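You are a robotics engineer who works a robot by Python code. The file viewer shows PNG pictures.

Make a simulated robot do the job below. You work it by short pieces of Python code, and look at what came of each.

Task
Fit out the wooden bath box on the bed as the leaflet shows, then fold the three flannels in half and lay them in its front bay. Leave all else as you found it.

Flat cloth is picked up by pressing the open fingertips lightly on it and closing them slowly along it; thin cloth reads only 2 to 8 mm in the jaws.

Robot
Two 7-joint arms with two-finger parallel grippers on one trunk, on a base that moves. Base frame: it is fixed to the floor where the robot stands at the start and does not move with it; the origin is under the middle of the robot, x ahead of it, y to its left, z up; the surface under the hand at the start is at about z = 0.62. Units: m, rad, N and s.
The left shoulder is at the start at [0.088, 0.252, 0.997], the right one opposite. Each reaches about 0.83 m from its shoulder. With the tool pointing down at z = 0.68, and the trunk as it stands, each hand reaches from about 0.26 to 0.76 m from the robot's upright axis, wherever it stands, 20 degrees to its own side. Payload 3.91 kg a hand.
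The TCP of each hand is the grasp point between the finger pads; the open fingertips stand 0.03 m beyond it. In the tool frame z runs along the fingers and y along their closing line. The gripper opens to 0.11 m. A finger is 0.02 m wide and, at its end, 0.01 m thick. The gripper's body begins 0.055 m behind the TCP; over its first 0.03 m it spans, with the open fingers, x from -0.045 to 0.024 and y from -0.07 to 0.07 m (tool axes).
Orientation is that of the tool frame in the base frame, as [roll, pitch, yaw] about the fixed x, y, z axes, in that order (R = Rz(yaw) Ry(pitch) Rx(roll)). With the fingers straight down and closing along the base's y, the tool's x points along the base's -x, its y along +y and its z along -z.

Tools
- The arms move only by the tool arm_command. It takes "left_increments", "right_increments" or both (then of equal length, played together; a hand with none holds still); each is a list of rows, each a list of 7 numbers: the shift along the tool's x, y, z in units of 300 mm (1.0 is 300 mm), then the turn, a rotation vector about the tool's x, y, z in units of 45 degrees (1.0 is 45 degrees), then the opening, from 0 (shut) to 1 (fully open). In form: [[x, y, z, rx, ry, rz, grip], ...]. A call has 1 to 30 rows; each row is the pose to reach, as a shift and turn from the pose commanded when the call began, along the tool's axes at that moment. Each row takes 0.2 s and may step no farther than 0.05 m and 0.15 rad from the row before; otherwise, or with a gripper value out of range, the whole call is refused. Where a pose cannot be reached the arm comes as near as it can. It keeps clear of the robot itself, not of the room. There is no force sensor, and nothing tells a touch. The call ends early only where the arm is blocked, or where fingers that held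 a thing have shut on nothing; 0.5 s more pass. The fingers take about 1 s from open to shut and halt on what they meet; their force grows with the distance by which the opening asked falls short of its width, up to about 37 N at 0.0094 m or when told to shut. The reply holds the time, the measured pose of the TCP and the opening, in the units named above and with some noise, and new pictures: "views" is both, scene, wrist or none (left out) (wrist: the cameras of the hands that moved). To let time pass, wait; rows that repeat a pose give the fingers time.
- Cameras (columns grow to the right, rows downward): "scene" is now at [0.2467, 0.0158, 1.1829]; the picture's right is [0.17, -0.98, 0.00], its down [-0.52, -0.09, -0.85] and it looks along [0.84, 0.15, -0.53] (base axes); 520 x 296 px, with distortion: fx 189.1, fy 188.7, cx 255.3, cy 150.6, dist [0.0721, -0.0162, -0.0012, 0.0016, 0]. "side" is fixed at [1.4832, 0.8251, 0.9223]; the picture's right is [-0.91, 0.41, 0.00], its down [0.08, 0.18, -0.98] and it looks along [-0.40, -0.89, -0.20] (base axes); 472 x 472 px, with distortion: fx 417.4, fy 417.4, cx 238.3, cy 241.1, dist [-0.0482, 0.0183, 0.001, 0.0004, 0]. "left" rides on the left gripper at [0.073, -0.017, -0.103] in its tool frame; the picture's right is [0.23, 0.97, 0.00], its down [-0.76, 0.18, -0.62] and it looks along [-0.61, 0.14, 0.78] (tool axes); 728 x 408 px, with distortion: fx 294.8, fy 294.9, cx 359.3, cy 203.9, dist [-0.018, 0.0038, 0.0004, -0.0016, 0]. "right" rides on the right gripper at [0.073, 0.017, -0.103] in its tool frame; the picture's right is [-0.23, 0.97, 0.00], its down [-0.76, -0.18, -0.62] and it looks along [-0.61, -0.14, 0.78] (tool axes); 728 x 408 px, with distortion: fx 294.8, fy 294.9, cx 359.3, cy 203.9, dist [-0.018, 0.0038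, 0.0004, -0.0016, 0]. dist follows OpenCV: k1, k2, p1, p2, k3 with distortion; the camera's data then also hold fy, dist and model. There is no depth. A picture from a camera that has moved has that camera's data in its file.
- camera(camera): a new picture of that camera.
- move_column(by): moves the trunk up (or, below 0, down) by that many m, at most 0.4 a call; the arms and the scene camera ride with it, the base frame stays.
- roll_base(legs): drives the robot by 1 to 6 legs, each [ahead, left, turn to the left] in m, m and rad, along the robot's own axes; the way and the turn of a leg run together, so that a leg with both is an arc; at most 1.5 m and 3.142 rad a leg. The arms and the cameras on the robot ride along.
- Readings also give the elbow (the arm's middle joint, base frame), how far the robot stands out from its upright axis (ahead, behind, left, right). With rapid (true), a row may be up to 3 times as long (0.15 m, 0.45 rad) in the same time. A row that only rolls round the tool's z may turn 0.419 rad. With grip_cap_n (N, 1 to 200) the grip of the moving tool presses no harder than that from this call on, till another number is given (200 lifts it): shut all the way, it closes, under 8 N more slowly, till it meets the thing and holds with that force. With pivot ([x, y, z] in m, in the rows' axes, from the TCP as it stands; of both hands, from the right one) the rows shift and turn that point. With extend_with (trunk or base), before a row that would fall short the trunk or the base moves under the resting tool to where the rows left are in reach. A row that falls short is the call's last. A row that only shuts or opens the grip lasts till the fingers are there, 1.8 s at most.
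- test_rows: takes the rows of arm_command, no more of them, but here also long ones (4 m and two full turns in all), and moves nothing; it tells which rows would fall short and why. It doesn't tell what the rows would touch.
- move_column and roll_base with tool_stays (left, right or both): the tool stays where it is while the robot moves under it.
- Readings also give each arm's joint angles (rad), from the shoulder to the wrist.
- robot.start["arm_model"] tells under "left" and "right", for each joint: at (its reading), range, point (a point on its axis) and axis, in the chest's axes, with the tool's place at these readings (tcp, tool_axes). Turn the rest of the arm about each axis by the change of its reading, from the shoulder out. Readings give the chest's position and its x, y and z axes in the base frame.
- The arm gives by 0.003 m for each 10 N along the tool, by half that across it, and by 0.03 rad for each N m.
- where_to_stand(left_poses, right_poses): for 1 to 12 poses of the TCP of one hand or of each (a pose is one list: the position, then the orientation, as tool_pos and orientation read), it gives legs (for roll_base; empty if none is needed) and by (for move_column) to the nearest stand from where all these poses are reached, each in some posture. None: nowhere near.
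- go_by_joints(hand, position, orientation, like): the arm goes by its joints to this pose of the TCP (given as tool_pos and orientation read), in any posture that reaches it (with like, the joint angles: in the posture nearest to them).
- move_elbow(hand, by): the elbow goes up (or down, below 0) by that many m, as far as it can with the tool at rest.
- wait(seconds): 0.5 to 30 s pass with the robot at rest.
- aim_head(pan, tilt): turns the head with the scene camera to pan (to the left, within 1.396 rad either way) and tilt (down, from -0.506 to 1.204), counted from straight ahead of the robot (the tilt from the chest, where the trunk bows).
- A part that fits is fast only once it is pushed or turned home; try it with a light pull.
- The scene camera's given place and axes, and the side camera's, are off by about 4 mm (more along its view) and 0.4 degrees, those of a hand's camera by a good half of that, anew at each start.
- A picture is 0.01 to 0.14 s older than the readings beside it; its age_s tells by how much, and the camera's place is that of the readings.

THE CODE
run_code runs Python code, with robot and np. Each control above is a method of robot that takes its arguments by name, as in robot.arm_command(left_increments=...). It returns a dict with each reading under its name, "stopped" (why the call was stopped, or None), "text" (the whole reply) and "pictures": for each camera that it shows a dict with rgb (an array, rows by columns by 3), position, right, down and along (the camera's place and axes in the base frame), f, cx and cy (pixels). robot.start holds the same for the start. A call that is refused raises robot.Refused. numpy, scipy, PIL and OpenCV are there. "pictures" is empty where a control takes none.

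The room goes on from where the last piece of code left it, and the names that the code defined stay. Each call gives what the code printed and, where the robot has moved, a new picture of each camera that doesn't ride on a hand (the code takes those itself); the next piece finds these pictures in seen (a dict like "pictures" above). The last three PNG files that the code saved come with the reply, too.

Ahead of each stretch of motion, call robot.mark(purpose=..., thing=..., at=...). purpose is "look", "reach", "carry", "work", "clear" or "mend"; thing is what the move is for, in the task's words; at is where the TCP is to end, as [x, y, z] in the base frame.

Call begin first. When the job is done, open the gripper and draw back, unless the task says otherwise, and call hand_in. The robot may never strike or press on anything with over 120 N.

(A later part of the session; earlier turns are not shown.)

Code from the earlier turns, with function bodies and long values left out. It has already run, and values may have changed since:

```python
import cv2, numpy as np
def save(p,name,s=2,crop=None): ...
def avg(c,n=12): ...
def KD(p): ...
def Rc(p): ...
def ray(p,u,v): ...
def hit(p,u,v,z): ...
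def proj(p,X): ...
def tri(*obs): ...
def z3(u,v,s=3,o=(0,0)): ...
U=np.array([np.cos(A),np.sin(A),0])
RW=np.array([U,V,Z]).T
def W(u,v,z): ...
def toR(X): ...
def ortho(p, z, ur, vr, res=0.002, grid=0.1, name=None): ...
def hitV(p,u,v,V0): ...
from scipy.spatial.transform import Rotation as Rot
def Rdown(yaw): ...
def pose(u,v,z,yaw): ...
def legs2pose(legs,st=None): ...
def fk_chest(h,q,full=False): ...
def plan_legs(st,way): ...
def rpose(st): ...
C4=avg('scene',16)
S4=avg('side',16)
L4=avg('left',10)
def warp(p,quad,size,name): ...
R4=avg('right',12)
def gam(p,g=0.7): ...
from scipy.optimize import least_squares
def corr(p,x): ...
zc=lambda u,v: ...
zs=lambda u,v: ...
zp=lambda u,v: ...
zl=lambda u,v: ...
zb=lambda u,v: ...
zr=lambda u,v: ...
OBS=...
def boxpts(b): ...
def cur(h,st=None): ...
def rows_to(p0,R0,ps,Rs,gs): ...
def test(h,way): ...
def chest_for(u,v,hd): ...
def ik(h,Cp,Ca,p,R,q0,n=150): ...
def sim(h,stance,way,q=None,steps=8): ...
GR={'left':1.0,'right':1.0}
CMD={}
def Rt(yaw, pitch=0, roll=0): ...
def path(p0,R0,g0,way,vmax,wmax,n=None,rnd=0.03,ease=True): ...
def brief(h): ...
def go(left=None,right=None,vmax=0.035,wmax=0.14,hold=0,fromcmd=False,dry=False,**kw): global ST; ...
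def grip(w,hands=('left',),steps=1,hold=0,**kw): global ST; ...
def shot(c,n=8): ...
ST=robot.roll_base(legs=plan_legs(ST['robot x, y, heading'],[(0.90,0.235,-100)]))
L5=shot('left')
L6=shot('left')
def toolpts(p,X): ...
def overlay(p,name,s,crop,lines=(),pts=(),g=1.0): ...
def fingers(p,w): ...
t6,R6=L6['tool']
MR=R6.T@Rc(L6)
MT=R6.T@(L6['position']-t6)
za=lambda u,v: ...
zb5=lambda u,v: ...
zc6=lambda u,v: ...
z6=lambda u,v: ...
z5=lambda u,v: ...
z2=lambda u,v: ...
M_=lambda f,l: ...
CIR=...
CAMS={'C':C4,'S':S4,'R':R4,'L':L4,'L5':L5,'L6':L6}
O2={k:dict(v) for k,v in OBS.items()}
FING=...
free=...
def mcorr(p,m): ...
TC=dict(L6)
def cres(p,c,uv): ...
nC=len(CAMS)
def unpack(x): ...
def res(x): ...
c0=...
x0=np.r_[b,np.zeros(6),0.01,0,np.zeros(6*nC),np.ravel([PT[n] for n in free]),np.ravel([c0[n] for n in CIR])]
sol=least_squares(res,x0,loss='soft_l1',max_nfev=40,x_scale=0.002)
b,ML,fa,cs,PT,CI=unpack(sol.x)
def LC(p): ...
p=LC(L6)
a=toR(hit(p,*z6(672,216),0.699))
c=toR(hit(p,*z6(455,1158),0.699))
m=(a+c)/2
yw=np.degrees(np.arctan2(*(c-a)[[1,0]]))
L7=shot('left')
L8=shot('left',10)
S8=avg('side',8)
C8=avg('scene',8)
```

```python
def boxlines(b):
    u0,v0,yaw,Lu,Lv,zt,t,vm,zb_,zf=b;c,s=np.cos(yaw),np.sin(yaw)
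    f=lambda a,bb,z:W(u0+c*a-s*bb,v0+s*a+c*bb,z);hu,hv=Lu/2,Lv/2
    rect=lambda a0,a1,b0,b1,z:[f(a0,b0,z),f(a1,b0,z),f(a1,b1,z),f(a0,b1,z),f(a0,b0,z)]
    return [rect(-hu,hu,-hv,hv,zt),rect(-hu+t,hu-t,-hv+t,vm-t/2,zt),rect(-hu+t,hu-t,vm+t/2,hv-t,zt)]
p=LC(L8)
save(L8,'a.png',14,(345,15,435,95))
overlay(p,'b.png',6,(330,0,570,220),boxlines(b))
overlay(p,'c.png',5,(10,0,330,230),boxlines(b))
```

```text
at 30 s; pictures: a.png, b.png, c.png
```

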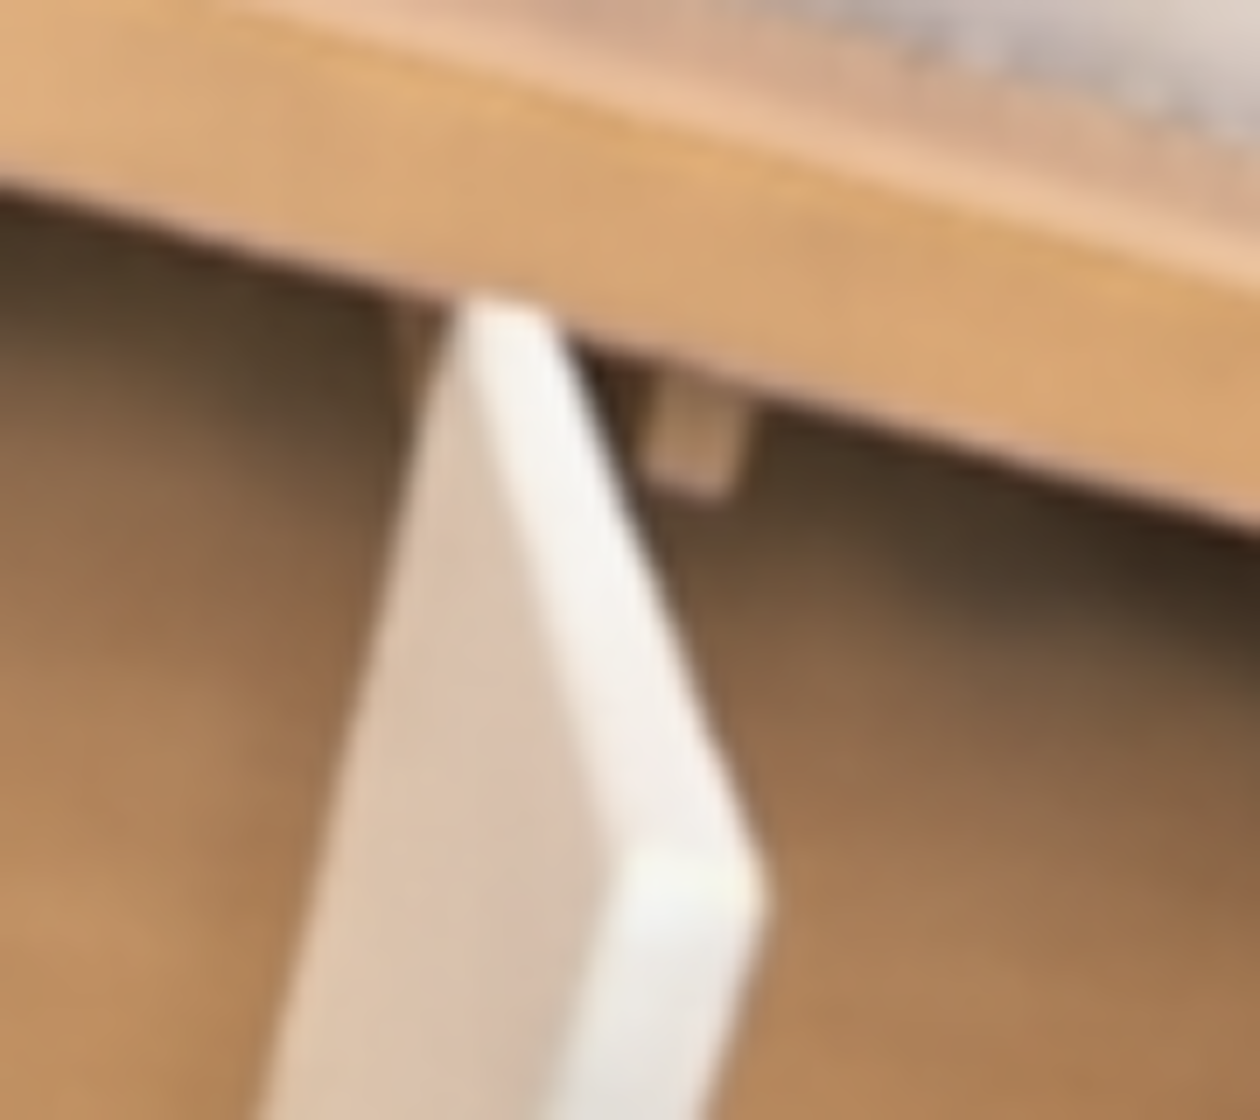

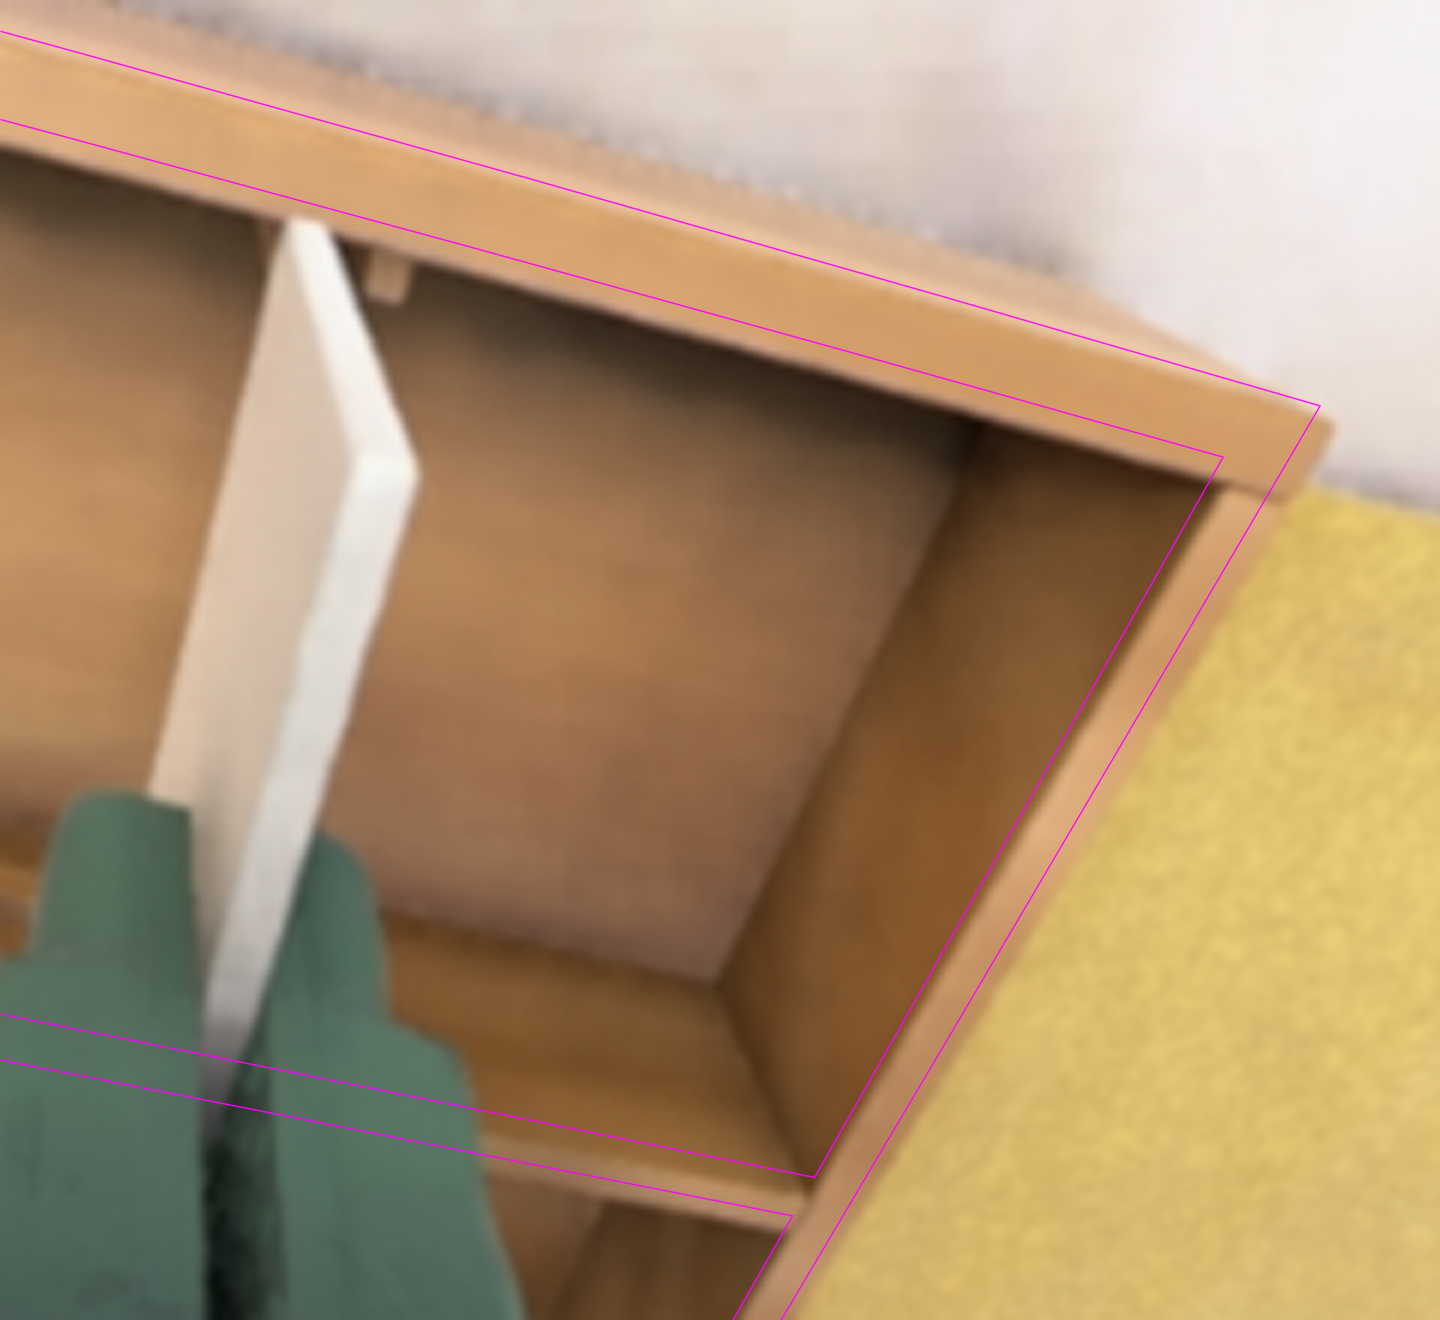

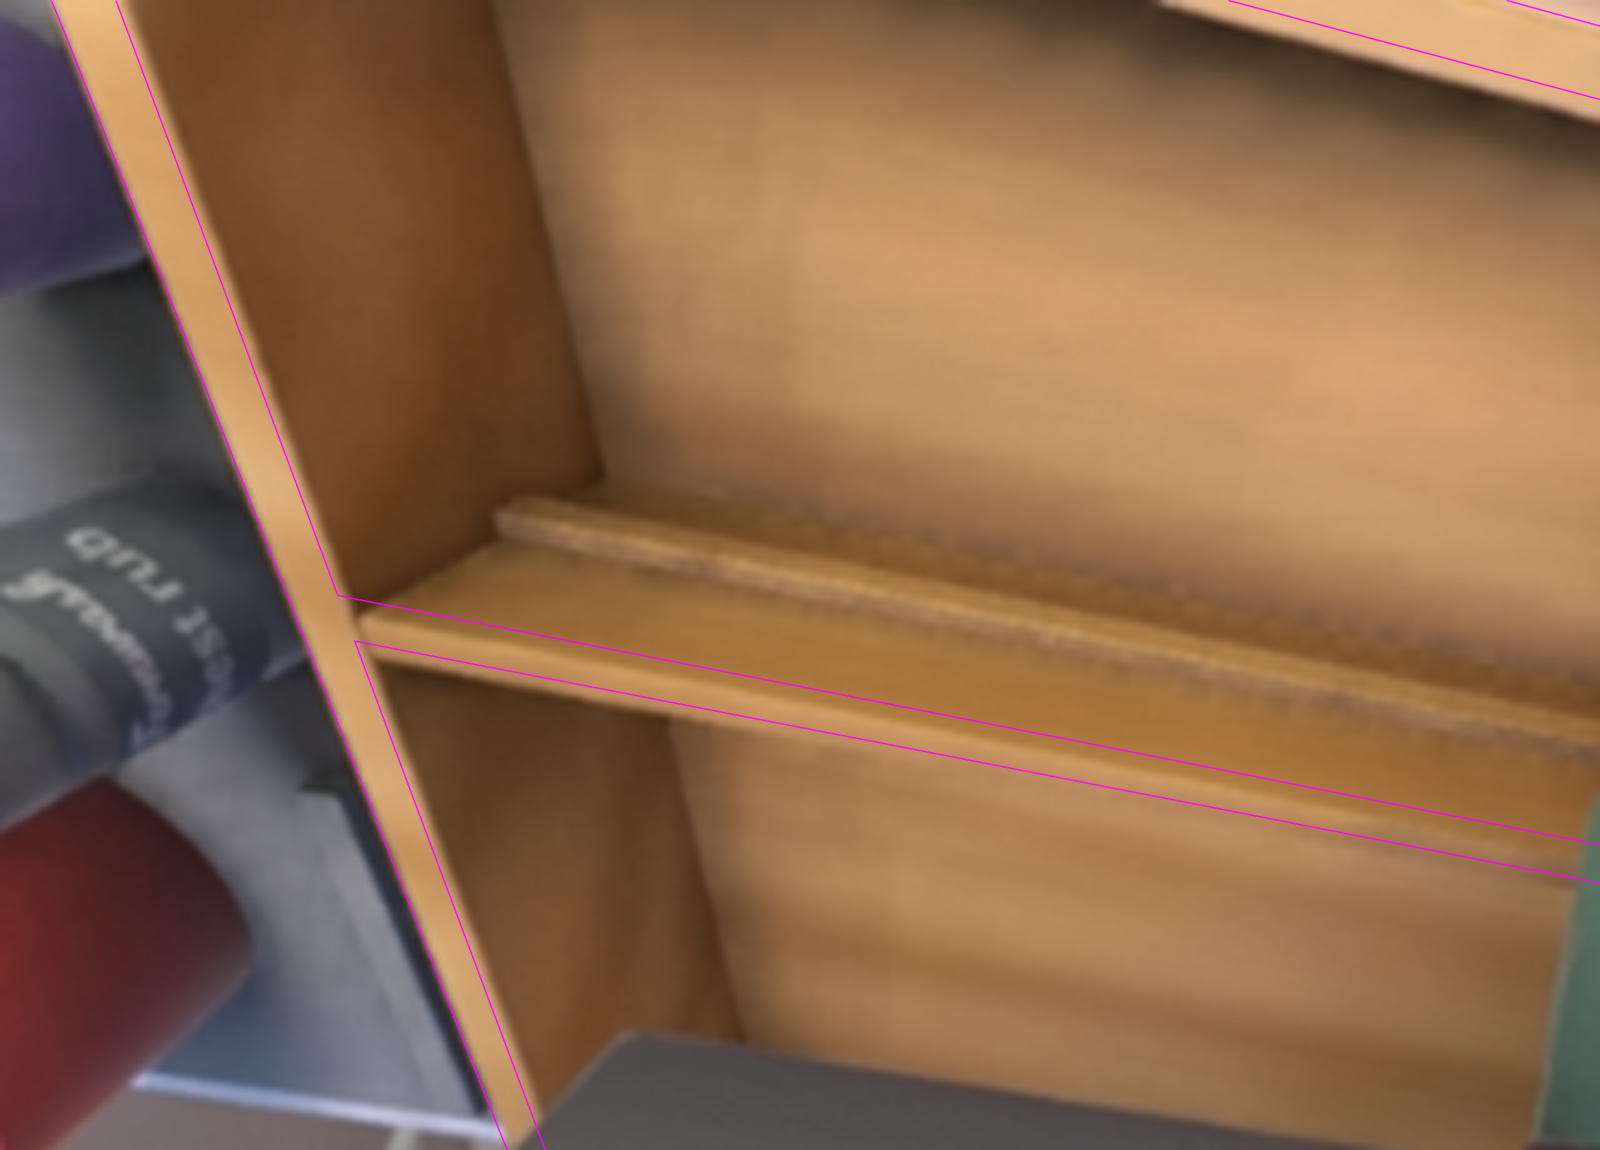

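```python
fa_=lambda u,v:z3(u,v,14,(345,15));fb_=lambda u,v:z3(u,v,6,(330,0));fc_=lambda u,v:z3(u,v,5,(10,0))
zt=0.6812
for n,uv in [('back',fc_(1160,2)),('back',fa_(0,182)),('back',fa_(1260,532)),('backM',fb_(1222,485)),('outerM',fb_(1337,427)),('midM',fb_(805,1195)),('midP',fc_(362,615)),('sideP',fc_(120,0))]:
    print(n,toR(hit(p,*uv,zt)))
for z in (0.672,0.677):
  for n,uv in [('ribM in',fa_(640,470)),('ribM out',fa_(727,502)),('ribM in wall',fa_(665,372)),('ribM out wall',fa_(765,400)),('ribP out',fa_(415,410))]: print(z,n,toR(hit(p,*uv,z)))
tz=L8['tool'][0][2]
for n,uv,z in [('db1',fa_(465,297),tz-0.0757),('db2',fa_(545,313),tz-0.0757),('dt1',fa_(625,850),tz-0.001),('dt2',fa_(770,880),tz-0.001)]: print(n,toR(hit(p,*uv,z)))
print('floor corner',toR(hit(p,*fb_(715,985),0.624)),toR(hit(p,*fc_(608,480),0.624)))
def hitU(p,u,v,U0):
    d=ray(p,u,v);o=p['position'];t=(U0-o@U)/(d@U);return toR(o+t*d)
print('ledge',hitU(p,*fc_(497,515),1.2255),hitU(p,*fc_(497,540),1.2255),hitU(p,*fc_(530,497),1.2255))
print(toR(CMD['left'][0]),toR(L8['tool'][0]),toR(L8['tool'][1].T))
```

```text
back [ 1.1182 -0.3583  0.6812]
back [ 1.0625 -0.3583  0.6812]
back [ 1.009  -0.3582  0.6812]
backM [ 0.9436 -0.3581  0.6812]
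outerM [ 0.9355 -0.3659  0.6812]
midM [ 0.9448 -0.2631  0.6812]
midP [ 1.2245 -0.2632  0.6812]
sideP [ 1.2265 -0.3336  0.6812]
0.672 ribM in [ 1.0336 -0.3529  0.672 ]
0.672 ribM out [ 1.0295 -0.3525  0.672 ]
0.672 ribM in wall [ 1.0336 -0.3568  0.672 ]
0.672 ribM out wall [ 1.0291 -0.3567  0.672 ]
0.672 ribP out [ 1.0436 -0.3528  0.672 ]
0.677 ribM in [ 1.0342 -0.3537  0.677 ]
0.677 ribM out [ 1.0303 -0.3533  0.677 ]
0.677 ribM in wall [ 1.0343 -0.3574  0.677 ]
0.677 ribM out wall [ 1.0299 -0.3574  0.677 ]
0.677 ribP out [ 1.0441 -0.3536  0.677 ]
db1 [ 1.0444 -0.3601  0.691 ]
db2 [ 1.0412 -0.3603  0.691 ]
dt1 [ 1.044  -0.3598  0.7657]
dt2 [ 1.0404 -0.36    0.7657]
floor corner [ 0.9429 -0.2621  0.624 ] [ 1.2261 -0.2619  0.624 ]
ledge [ 1.2255 -0.2659  0.651 ] [ 1.2255 -0.2625  0.6524] [ 1.2255 -0.266   0.6434]
[ 1.0417 -0.3132  0.768 ] [ 1.0416 -0.3142  0.7667] [[ 0.0038 -1.      0.    ]
 [-1.     -0.0038 -0.0046]
 [ 0.0046  0.     -1.    ]]
at 30 s; pictures: none, as the robot has not moved
```

```python
go(left=[((1.0360,-0.3112,0.7595),90.05)],vmax=0.006,hold=1)
L9=shot('left',10);p=LC(L9);save(L9,'a.png',14,(345,15,435,95))
```

```text
left t 31.2 pos [ 1.0358 -0.3112  0.7601] yaw 90.1 zax [-0.0046 -0.002  -1.    ] grip 0.0033 q [2.117, 0.834, -1.585, 1.876, -1.648, 1.51, 1.225] elbow [ 1.31 -0.18  0.97] chest 1.0026 stopped None
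at 31 s; pictures: scene, side, a.png
```

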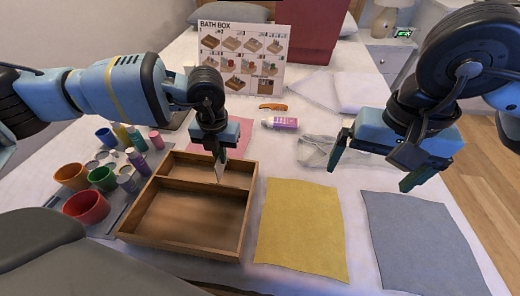

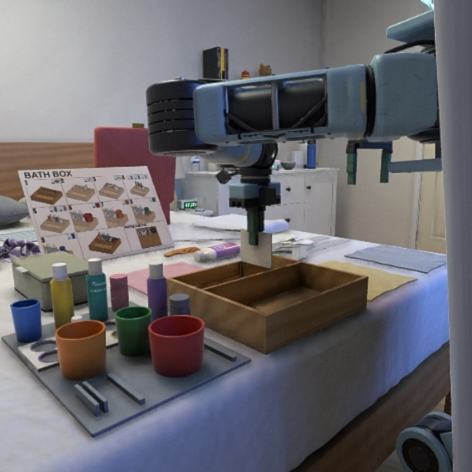

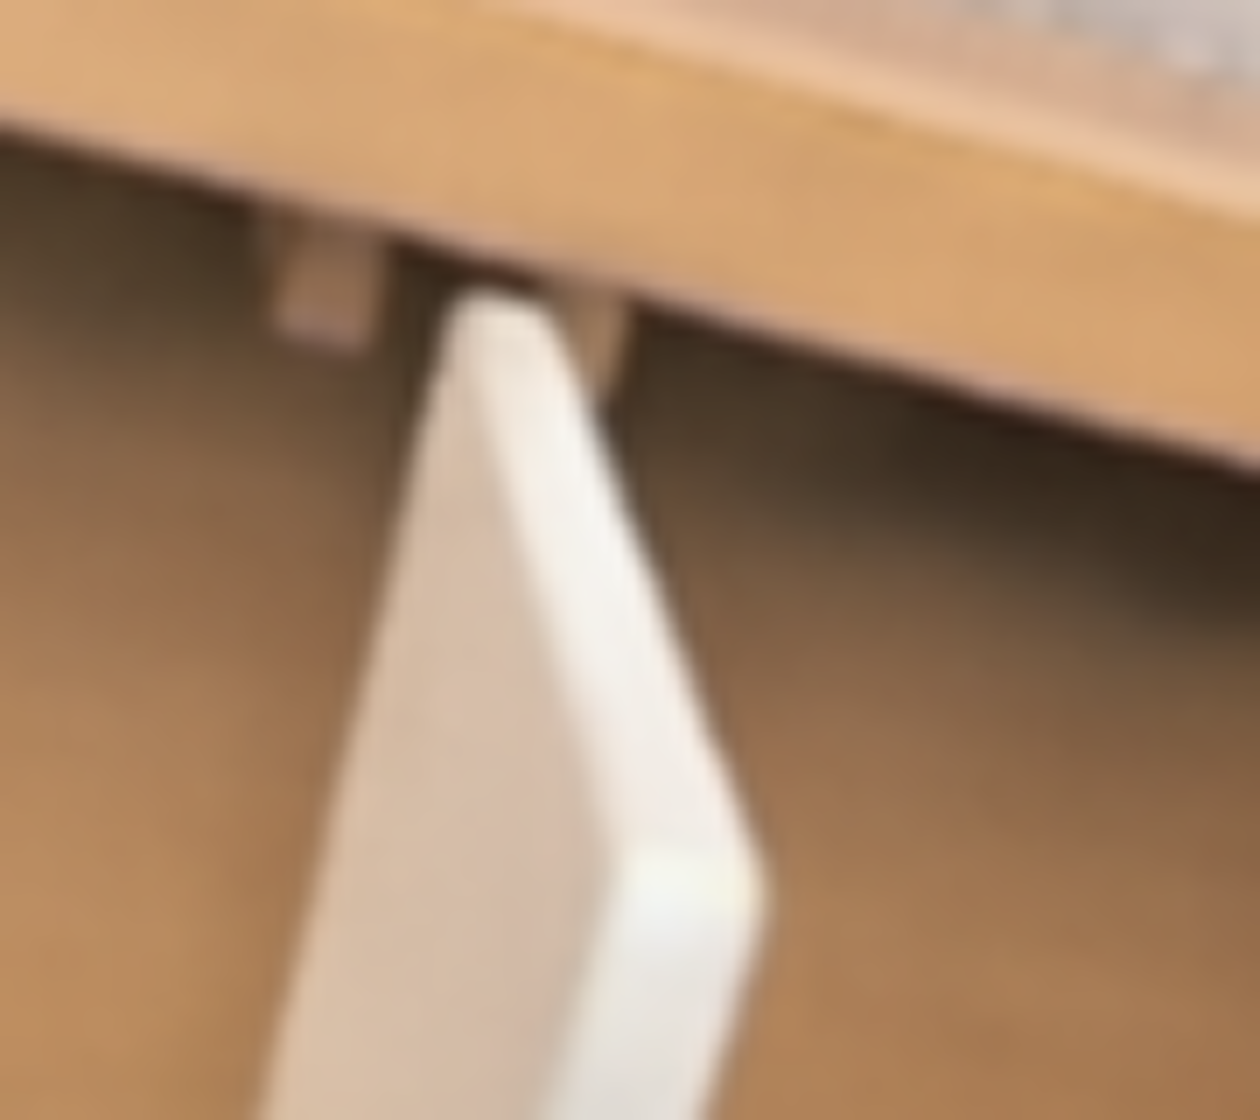

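```python
tz=L9['tool'][0][2]
for n,uv,z in [('ribP out',fa_(272,335),0.676),('ribP in',fa_(367,355),0.676),('ribP in w',fa_(392,240),0.676),('ribM out',fa_(610,400),0.676),('ribM out w',fa_(637,305),0.676),('wall',fa_(500,262),0.6812),('db1',fa_(457,292),tz-0.0757),('db2',fa_(545,305),tz-0.0757)]: print(n,toR(hit(p,*uv,z)))
def rel(h,steps,g=None,**kw):
    # steps: list of (du,dv,dz[,dyaw]) from the commanded pose, room axes
    global ST
    p0,R0=cur(h);ps=[p0+W(*s[:3]) for s in steps]
    Rs=[Rot.from_euler('z',s[3] if len(s)>3 else 0,degrees=True).as_matrix()@R0 for s in steps]
    gs=[GR[h]]*len(steps) if g is None else [x/0.11 for x in g]
    ST=robot.arm_command(views='none',**{h+'_increments':rows_to(p0,R0,ps,Rs,gs)},**kw);GR[h]=gs[-1]
    CMD[h]=(CMD[h][0]+W(*steps[-1][:3]),Rs[-1]@R0.T@CMD[h][1]);brief(h);print('cmd',toR(CMD[h][0]))
```

```text
ribP out [ 1.0439 -0.3529  0.676 ]
ribP in [ 1.04   -0.3531  0.676 ]
ribP in w [ 1.0401 -0.3572  0.676 ]
ribM out [ 1.03   -0.3538  0.676 ]
ribM out w [ 1.0299 -0.3573  0.676 ]
wall [ 1.0362 -0.3581  0.6812]
db1 [ 1.0379 -0.3572  0.6844]
db2 [ 1.0345 -0.3576  0.6844]
at 31 s; pictures: none, as the robot has not moved
```

```python
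rel('left',[(0.0008,0.0005,-0.002),(0.0008,0.0005,-0.005),(0.0008,0.0005,-0.009),(0.0008,0.0005,-0.013),(0.0008,0.0005,-0.018),(0.0008,0.0005,-0.024)])
L10=shot('left',6);p=LC(L10);overlay(p,'a.png',5,(300,0,600,250),boxlines(b+np.r_[-0.0013,0.0025,-0.002,np.zeros(7)]))
```

```text
left t 32.8 pos [ 1.0371 -0.3109  0.7357] yaw 90.1 zax [-0.0036 -0.002  -1.    ] grip 0.0033 q [2.082, 0.831, -1.62, 1.862, -1.688, 1.459, 1.22] elbow [ 1.31 -0.18  0.96] chest 1.0048 stopped None
cmd [ 1.0368 -0.3107  0.7355]
at 33 s; pictures: scene, side, a.png
```

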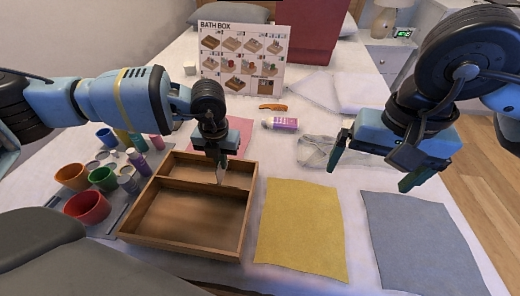

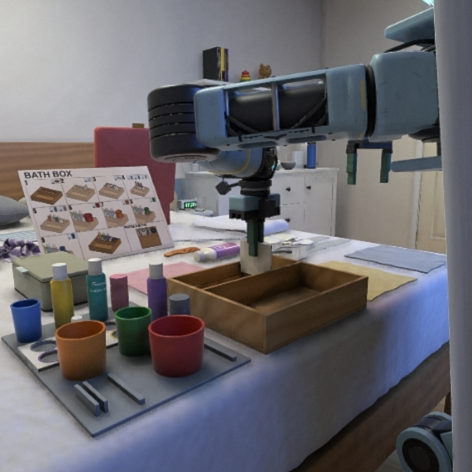

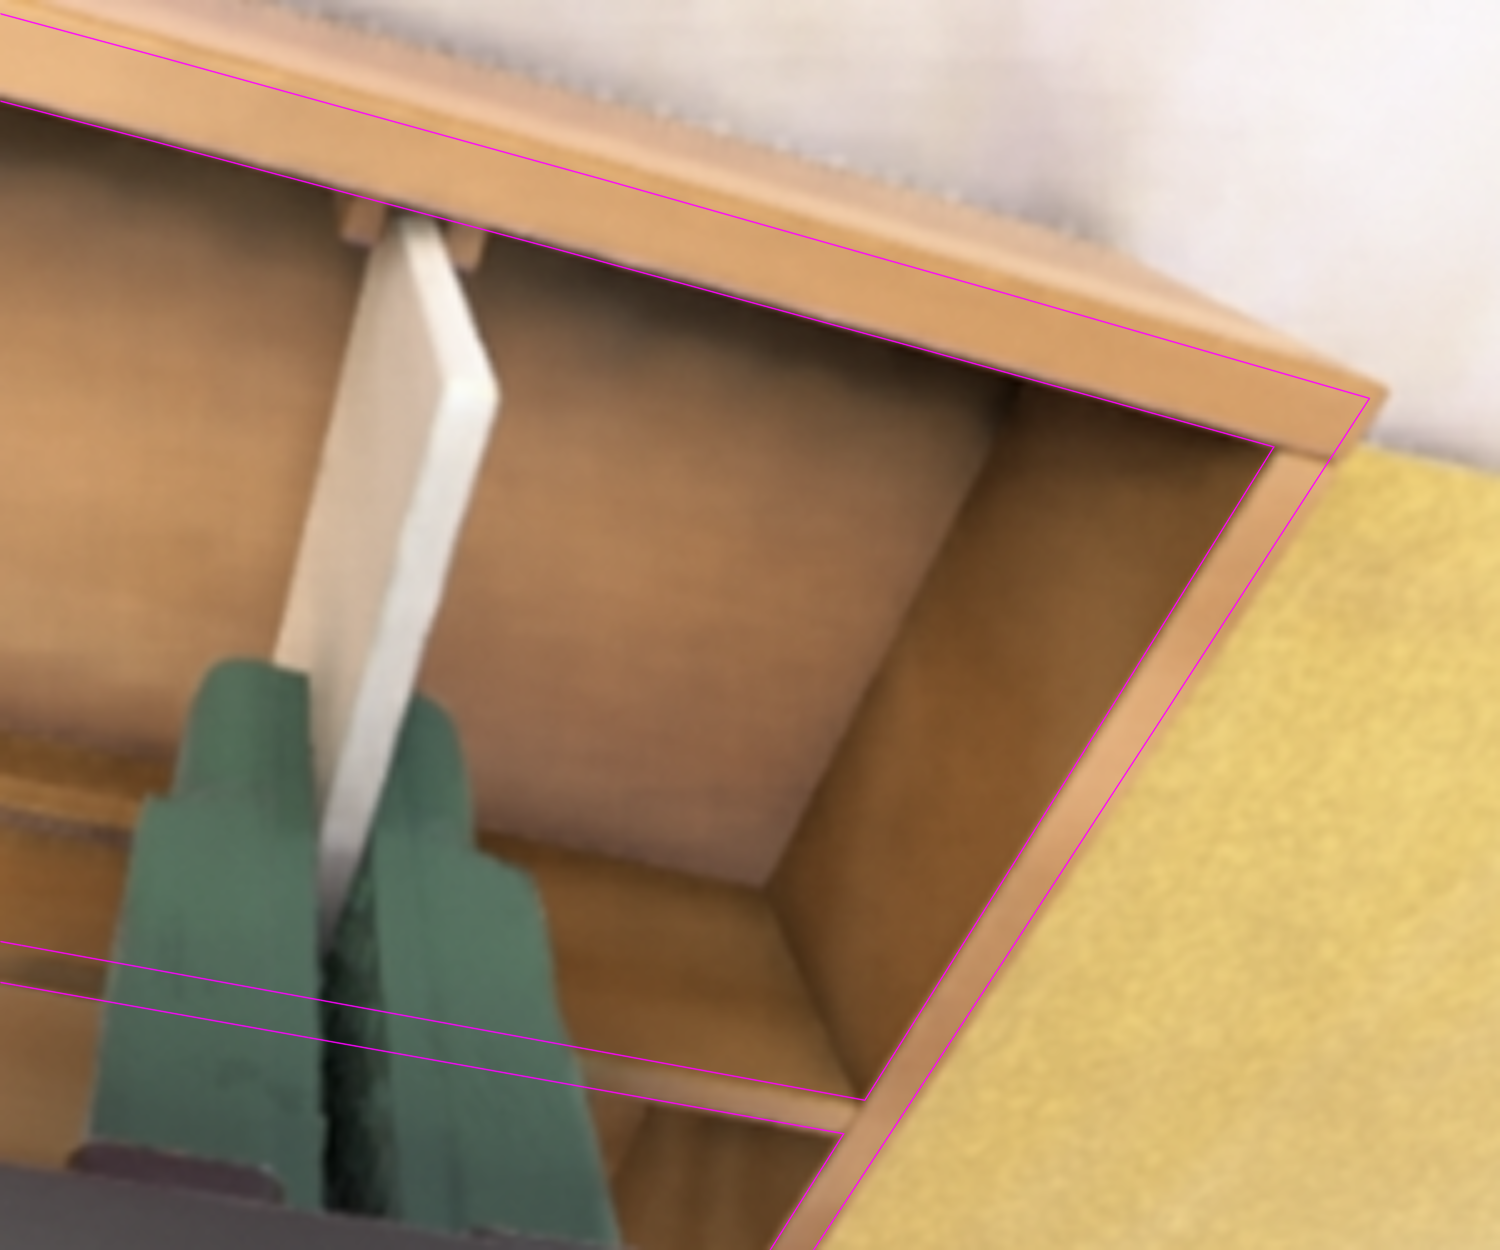

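```python
robot.mark(purpose="work",thing="divider",at=list(W(1.037,-0.3107,0.698)))
rel('left',[(0,0,-0.008),(0,0,-0.016),(0,0,-0.024),(0,0,-0.030),(0,0,-0.034),(0,0,-0.037),(0,0,-0.039)])
L11=shot('left',6);p=LC(L11);overlay(p,'a.png',5,(300,0,600,250),boxlines(b+np.r_[-0.0013,0.0025,-0.002,np.zeros(7)]))
S11=avg('side',8);save(S11,'b.png',6,(150,190,380,365))
```

```text
left t 34.5 pos [ 1.0369 -0.3107  0.7016] yaw 90.1 zax [-0.0036 -0.004  -1.    ] grip 0.0033 q [2.019, 0.817, -1.639, 1.833, -1.747, 1.405, 1.215] elbow [ 1.31 -0.18  0.95] chest 1.005 stopped None
cmd [ 1.0368 -0.3107  0.6965]
at 35 s; pictures: scene, side, a.png, b.png
```

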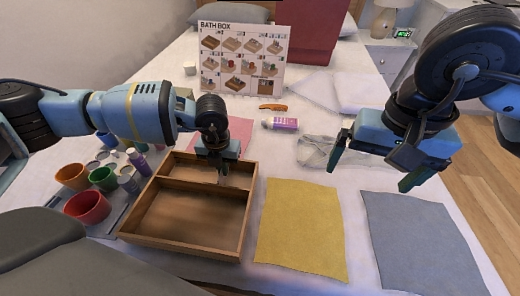

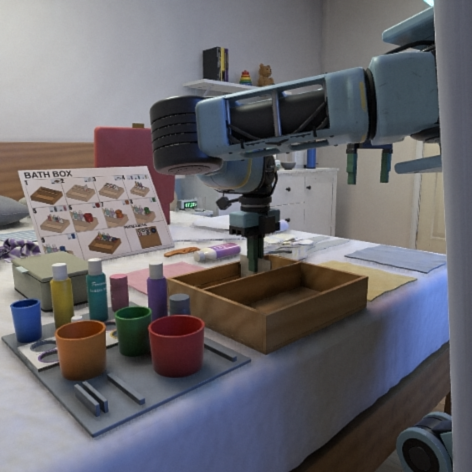

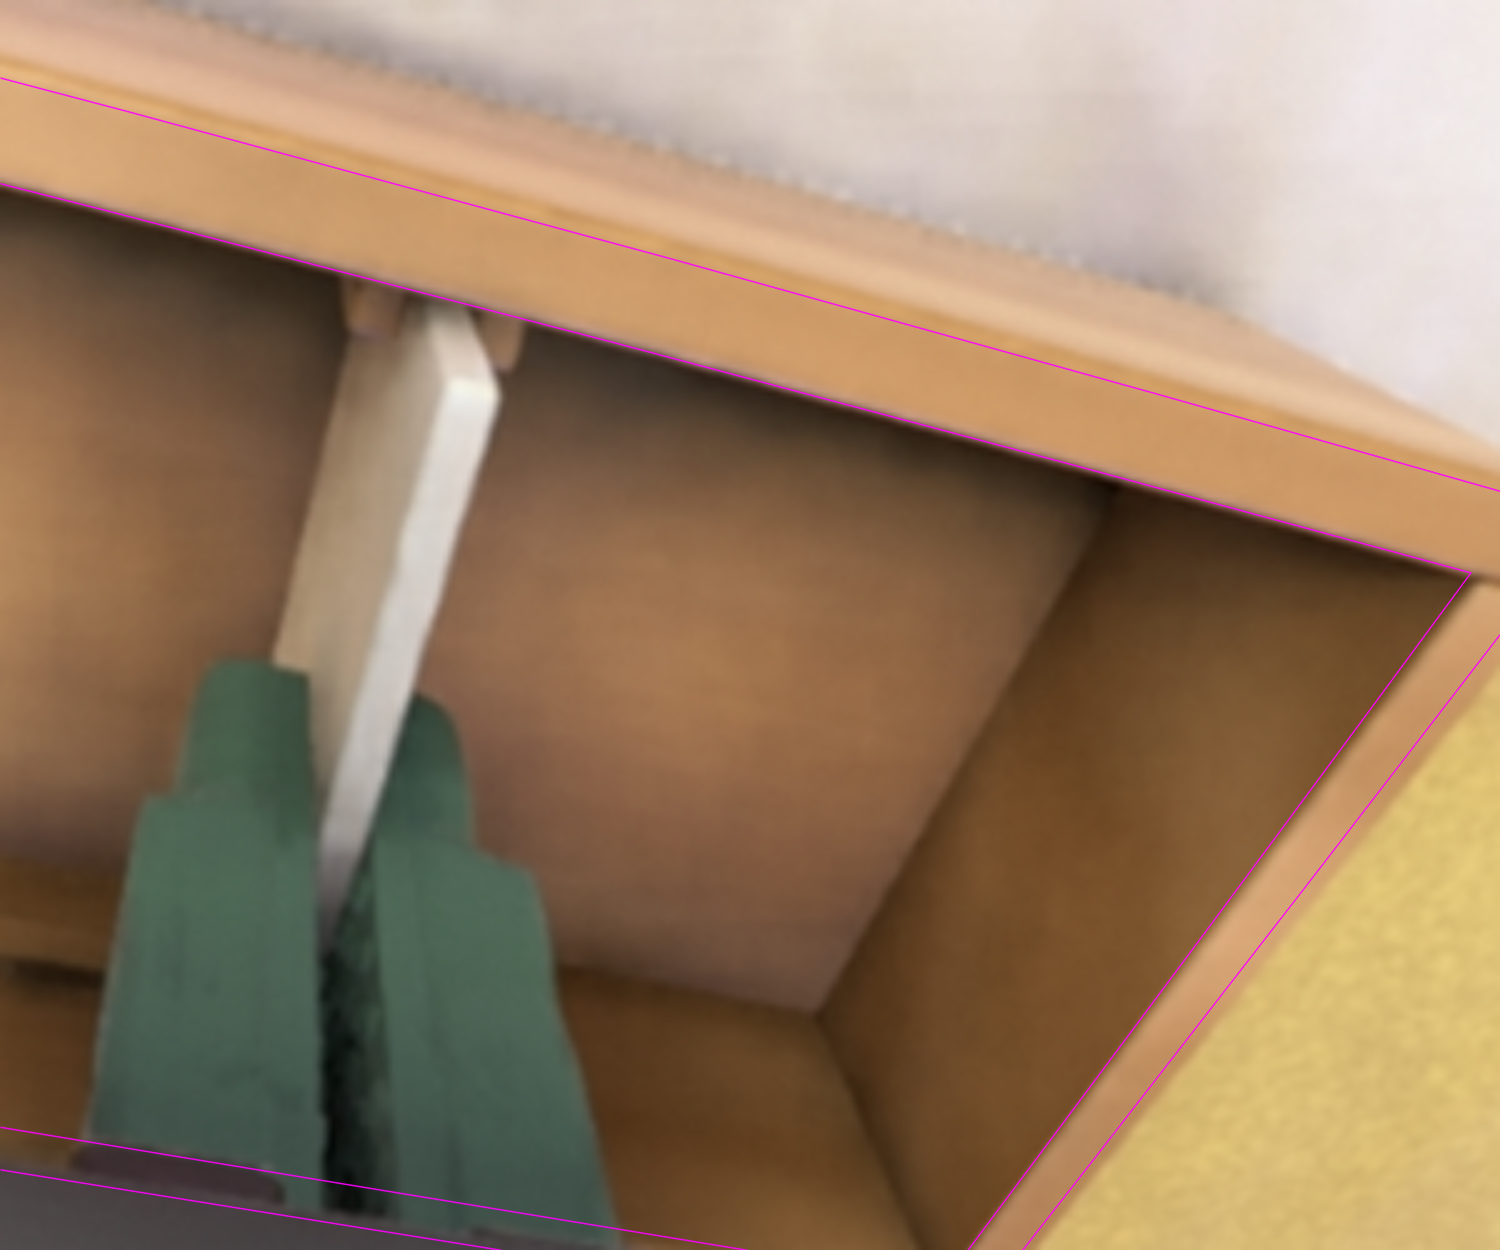

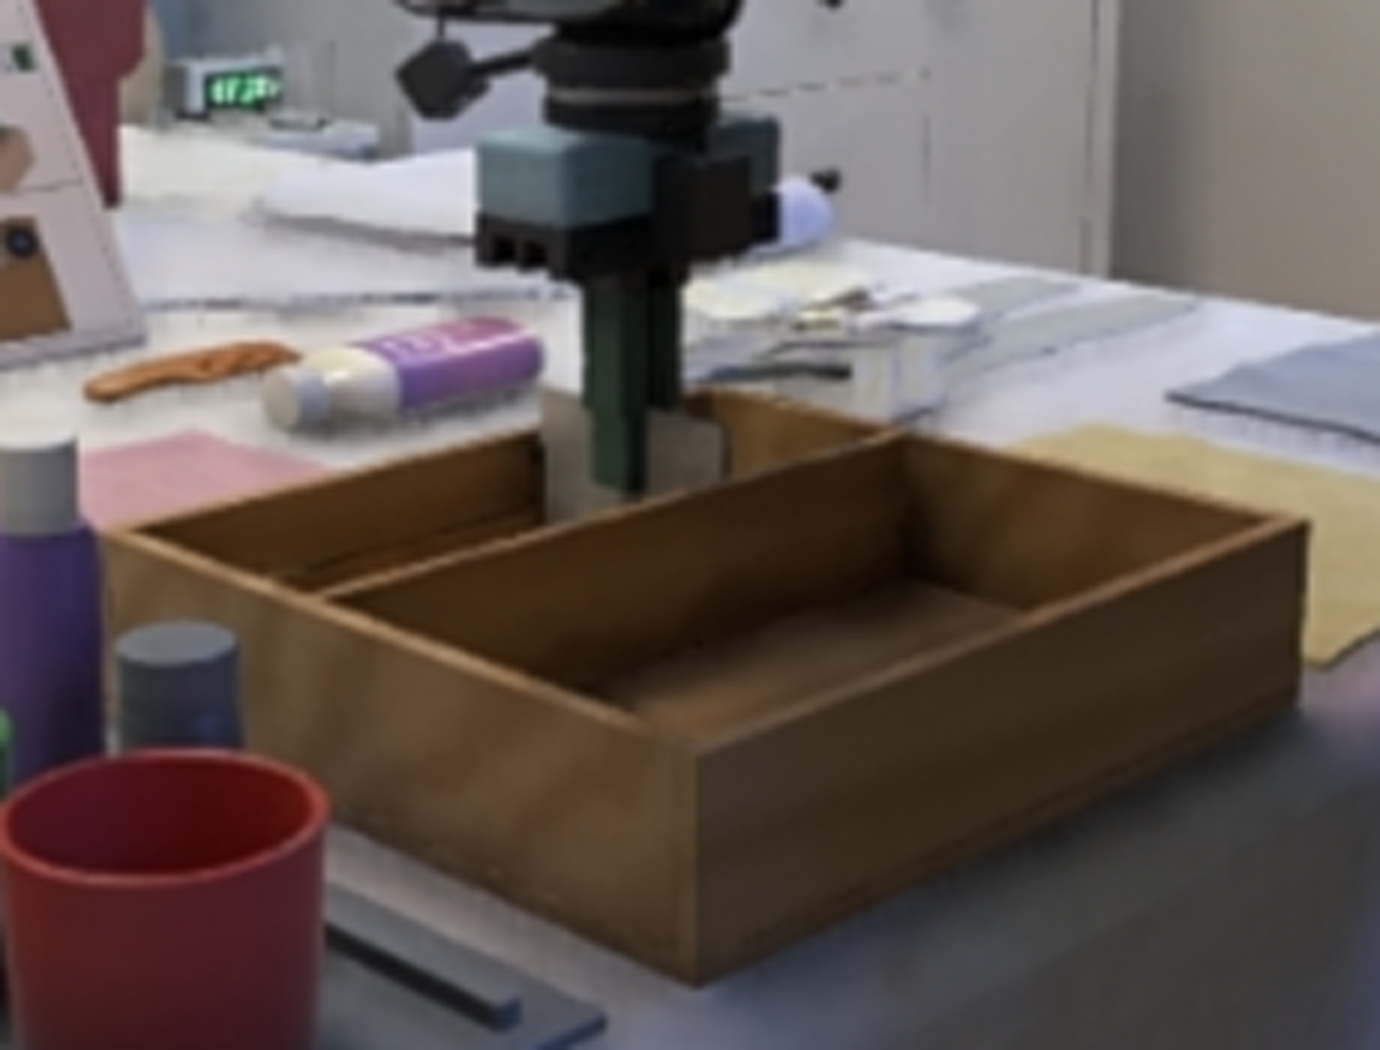

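```python
rel('left',[(0,0,0.004),(0,0,0.0075),(0,0,0.0075)])
L12=shot('left',6);p=LC(L12);overlay(p,'a.png',5,(300,0,600,250),boxlines(b+np.r_[-0.0013,0.0025,-0.002,np.zeros(7)]))
S12=avg('side',8)
def shift(a,b_,crop):
    f=lambda p:cv2.cvtColor(p['rgb'][crop[1]:crop[3],crop[0]:crop[2]],cv2.COLOR_RGB2GRAY).astype(np.float32)
    Wm=np.eye(2,3,dtype=np.float32);cc,Wm=cv2.findTransformECC(f(a),f(b_),Wm,cv2.MOTION_TRANSLATION);return Wm[:,2],cc
print(shift(S11,S12,(290,255,370,330)),shift(L11,L12,(440,20,600,120)))
```

```text
left t 35.3 pos [ 1.0368 -0.3101  0.7045] yaw 90.1 zax [-0.0036 -0.002  -1.    ] grip 0.0033 q [2.023, 0.82, -1.635, 1.84, -1.742, 1.414, 1.216] elbow [ 1.31 -0.18  0.95] chest 1.0048 stopped None
cmd [ 1.0368 -0.3107  0.704 ]
(array([ 0.0099, -0.0213], dtype=float32), 0.9999618851558467) (array([-2.403 , -4.8606], dtype=float32), 0.9962700643559991)
at 35 s; pictures: scene, side, a.png
```

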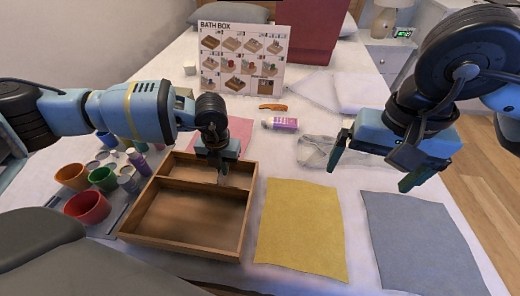

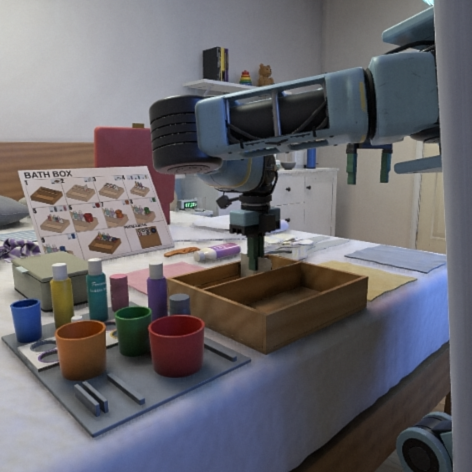

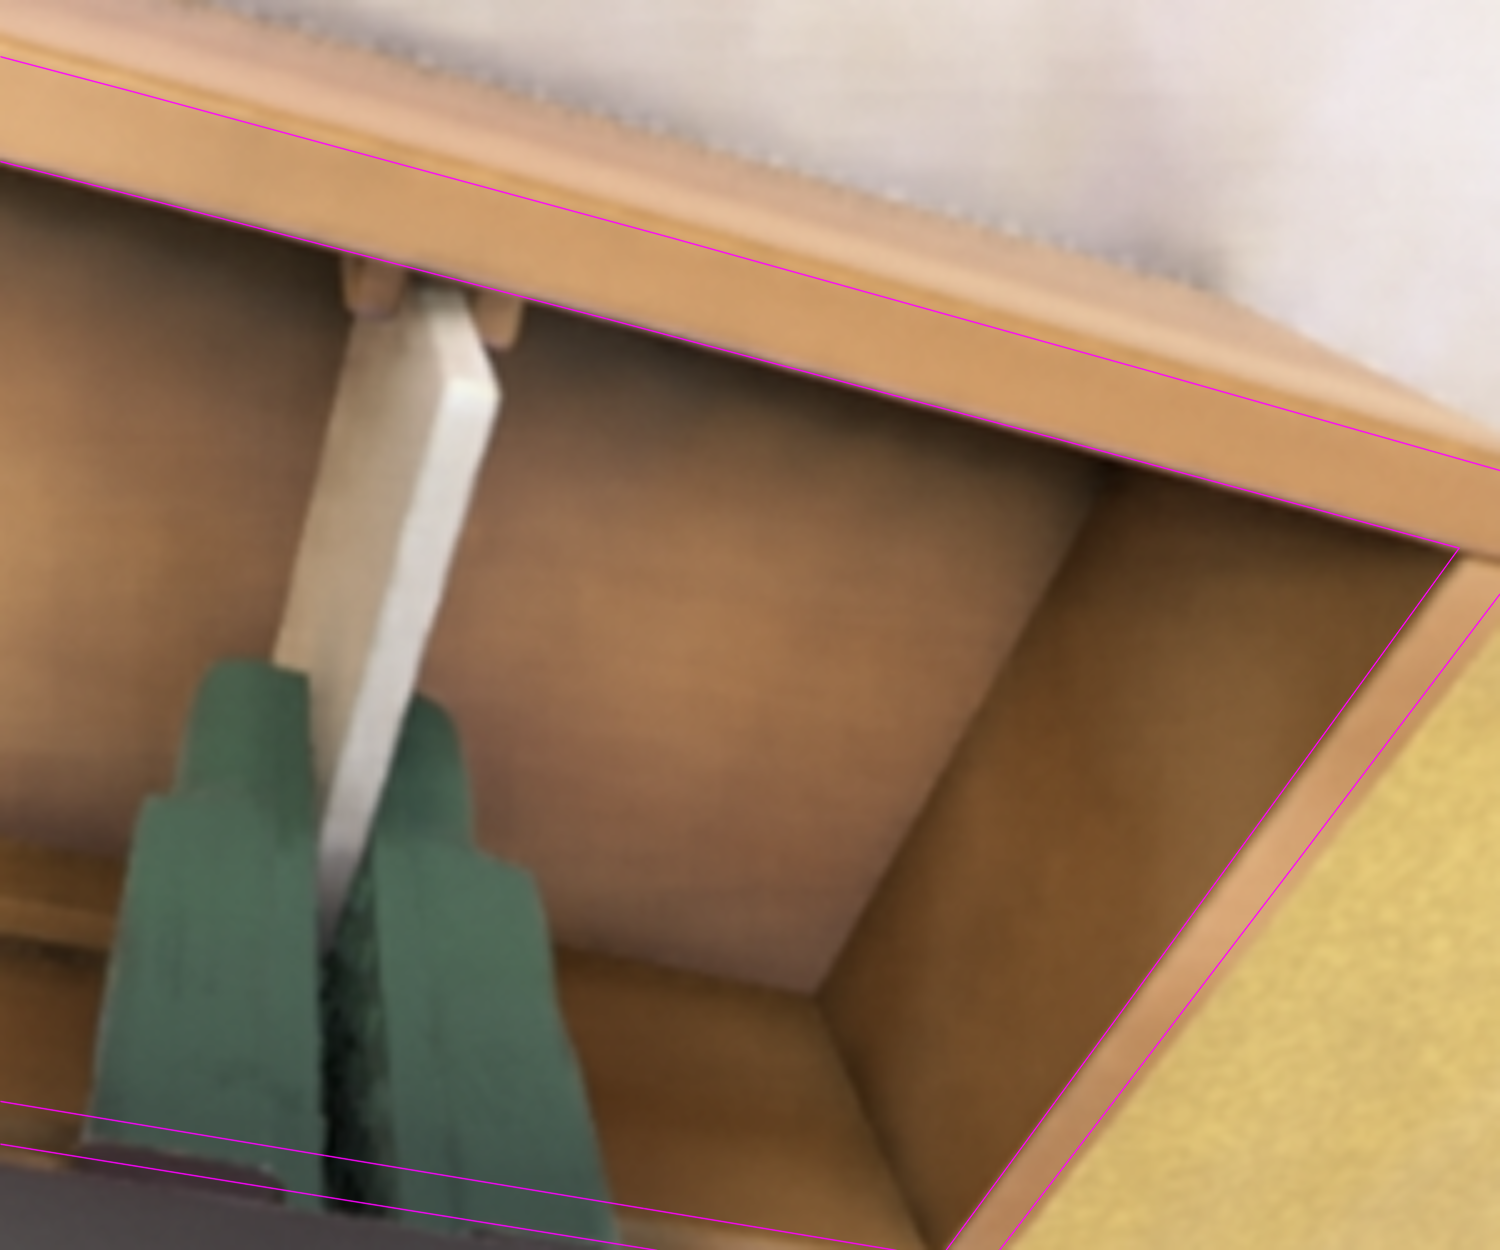

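```python
rel('left',[(0,0,-0.004),(0,0,-0.008),(0,0,-0.0115),(0,0,-0.0115)],grip_cap_n=35)
L13=shot('left',6);print(shift(L11,L13,(440,20,600,120)),shift(L11,L13,(385,65,405,100)))
```

```text
left t 36.2 pos [ 1.0367 -0.3107  0.7017] yaw 90.1 zax [-0.0036 -0.004  -1.    ] grip 0.0031 q [2.014, 0.815, -1.635, 1.831, -1.749, 1.408, 1.213] elbow [ 1.31 -0.18  0.94] chest 1.005 stopped None
cmd [ 1.0368 -0.3107  0.6925]
(array([ 0.3754, -1.0818], dtype=float32), 0.9939959684158824) (array([ 0.1691, -0.5078], dtype=float32), 0.996746482275425)
at 36 s; pictures: scene, side
```

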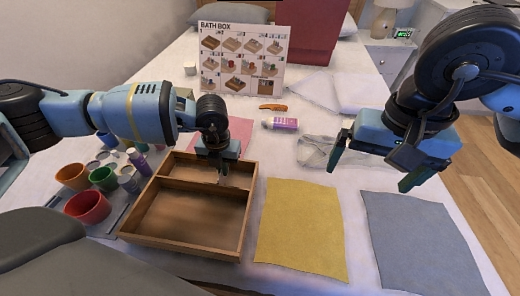

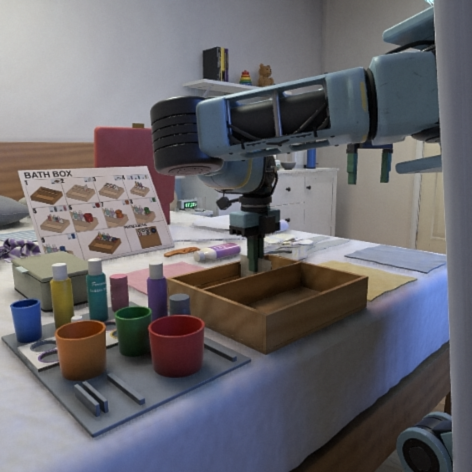

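```python
robot.mark(purpose="clear",thing="divider",at=list(W(1.037,-0.3107,0.76)))
rel('left',[(0,0,0.005),(0,0,0.009),(0,0,0.009),(0,0,0.009)],g=[0,0.012,0.024,0.03])
robot.mark(purpose="reach",thing="rack plate",at=list(W(1.4254,-0.3408,0.669)))
go(left=[((1.037,-0.3107,0.745),90,0.03,0.025),((1.10,-0.315,0.80),90,0.036),((1.38,-0.335,0.80),90.7),((1.4254,-0.3408,0.765),91,0.036,0.025)],vmax=0.042)
L14=shot('left',10);save(L14,'left.png',2)
```

```text
left t 37.3 pos [ 1.0365 -0.3106  0.7018] yaw 90.0 zax [-0.0016 -0.003  -1.    ] grip 0.0301 q [2.014, 0.817, -1.634, 1.836, -1.751, 1.41, 1.216] elbow [ 1.31 -0.18  0.94] chest 1.0047 stopped None
cmd [ 1.0368 -0.3107  0.7015]
left t 40.5 pos [ 1.4263 -0.3407  0.7642] yaw 91.0 zax [-0.0057  0.0069 -1.    ] grip 0.0361 q [2.053, 1.408, -1.511, 1.367, -1.571, 1.485, 0.152] elbow [ 1.44 -0.03  0.98] chest 1.0048 stopped None
at 41 s; pictures: scene, side, left.png
```

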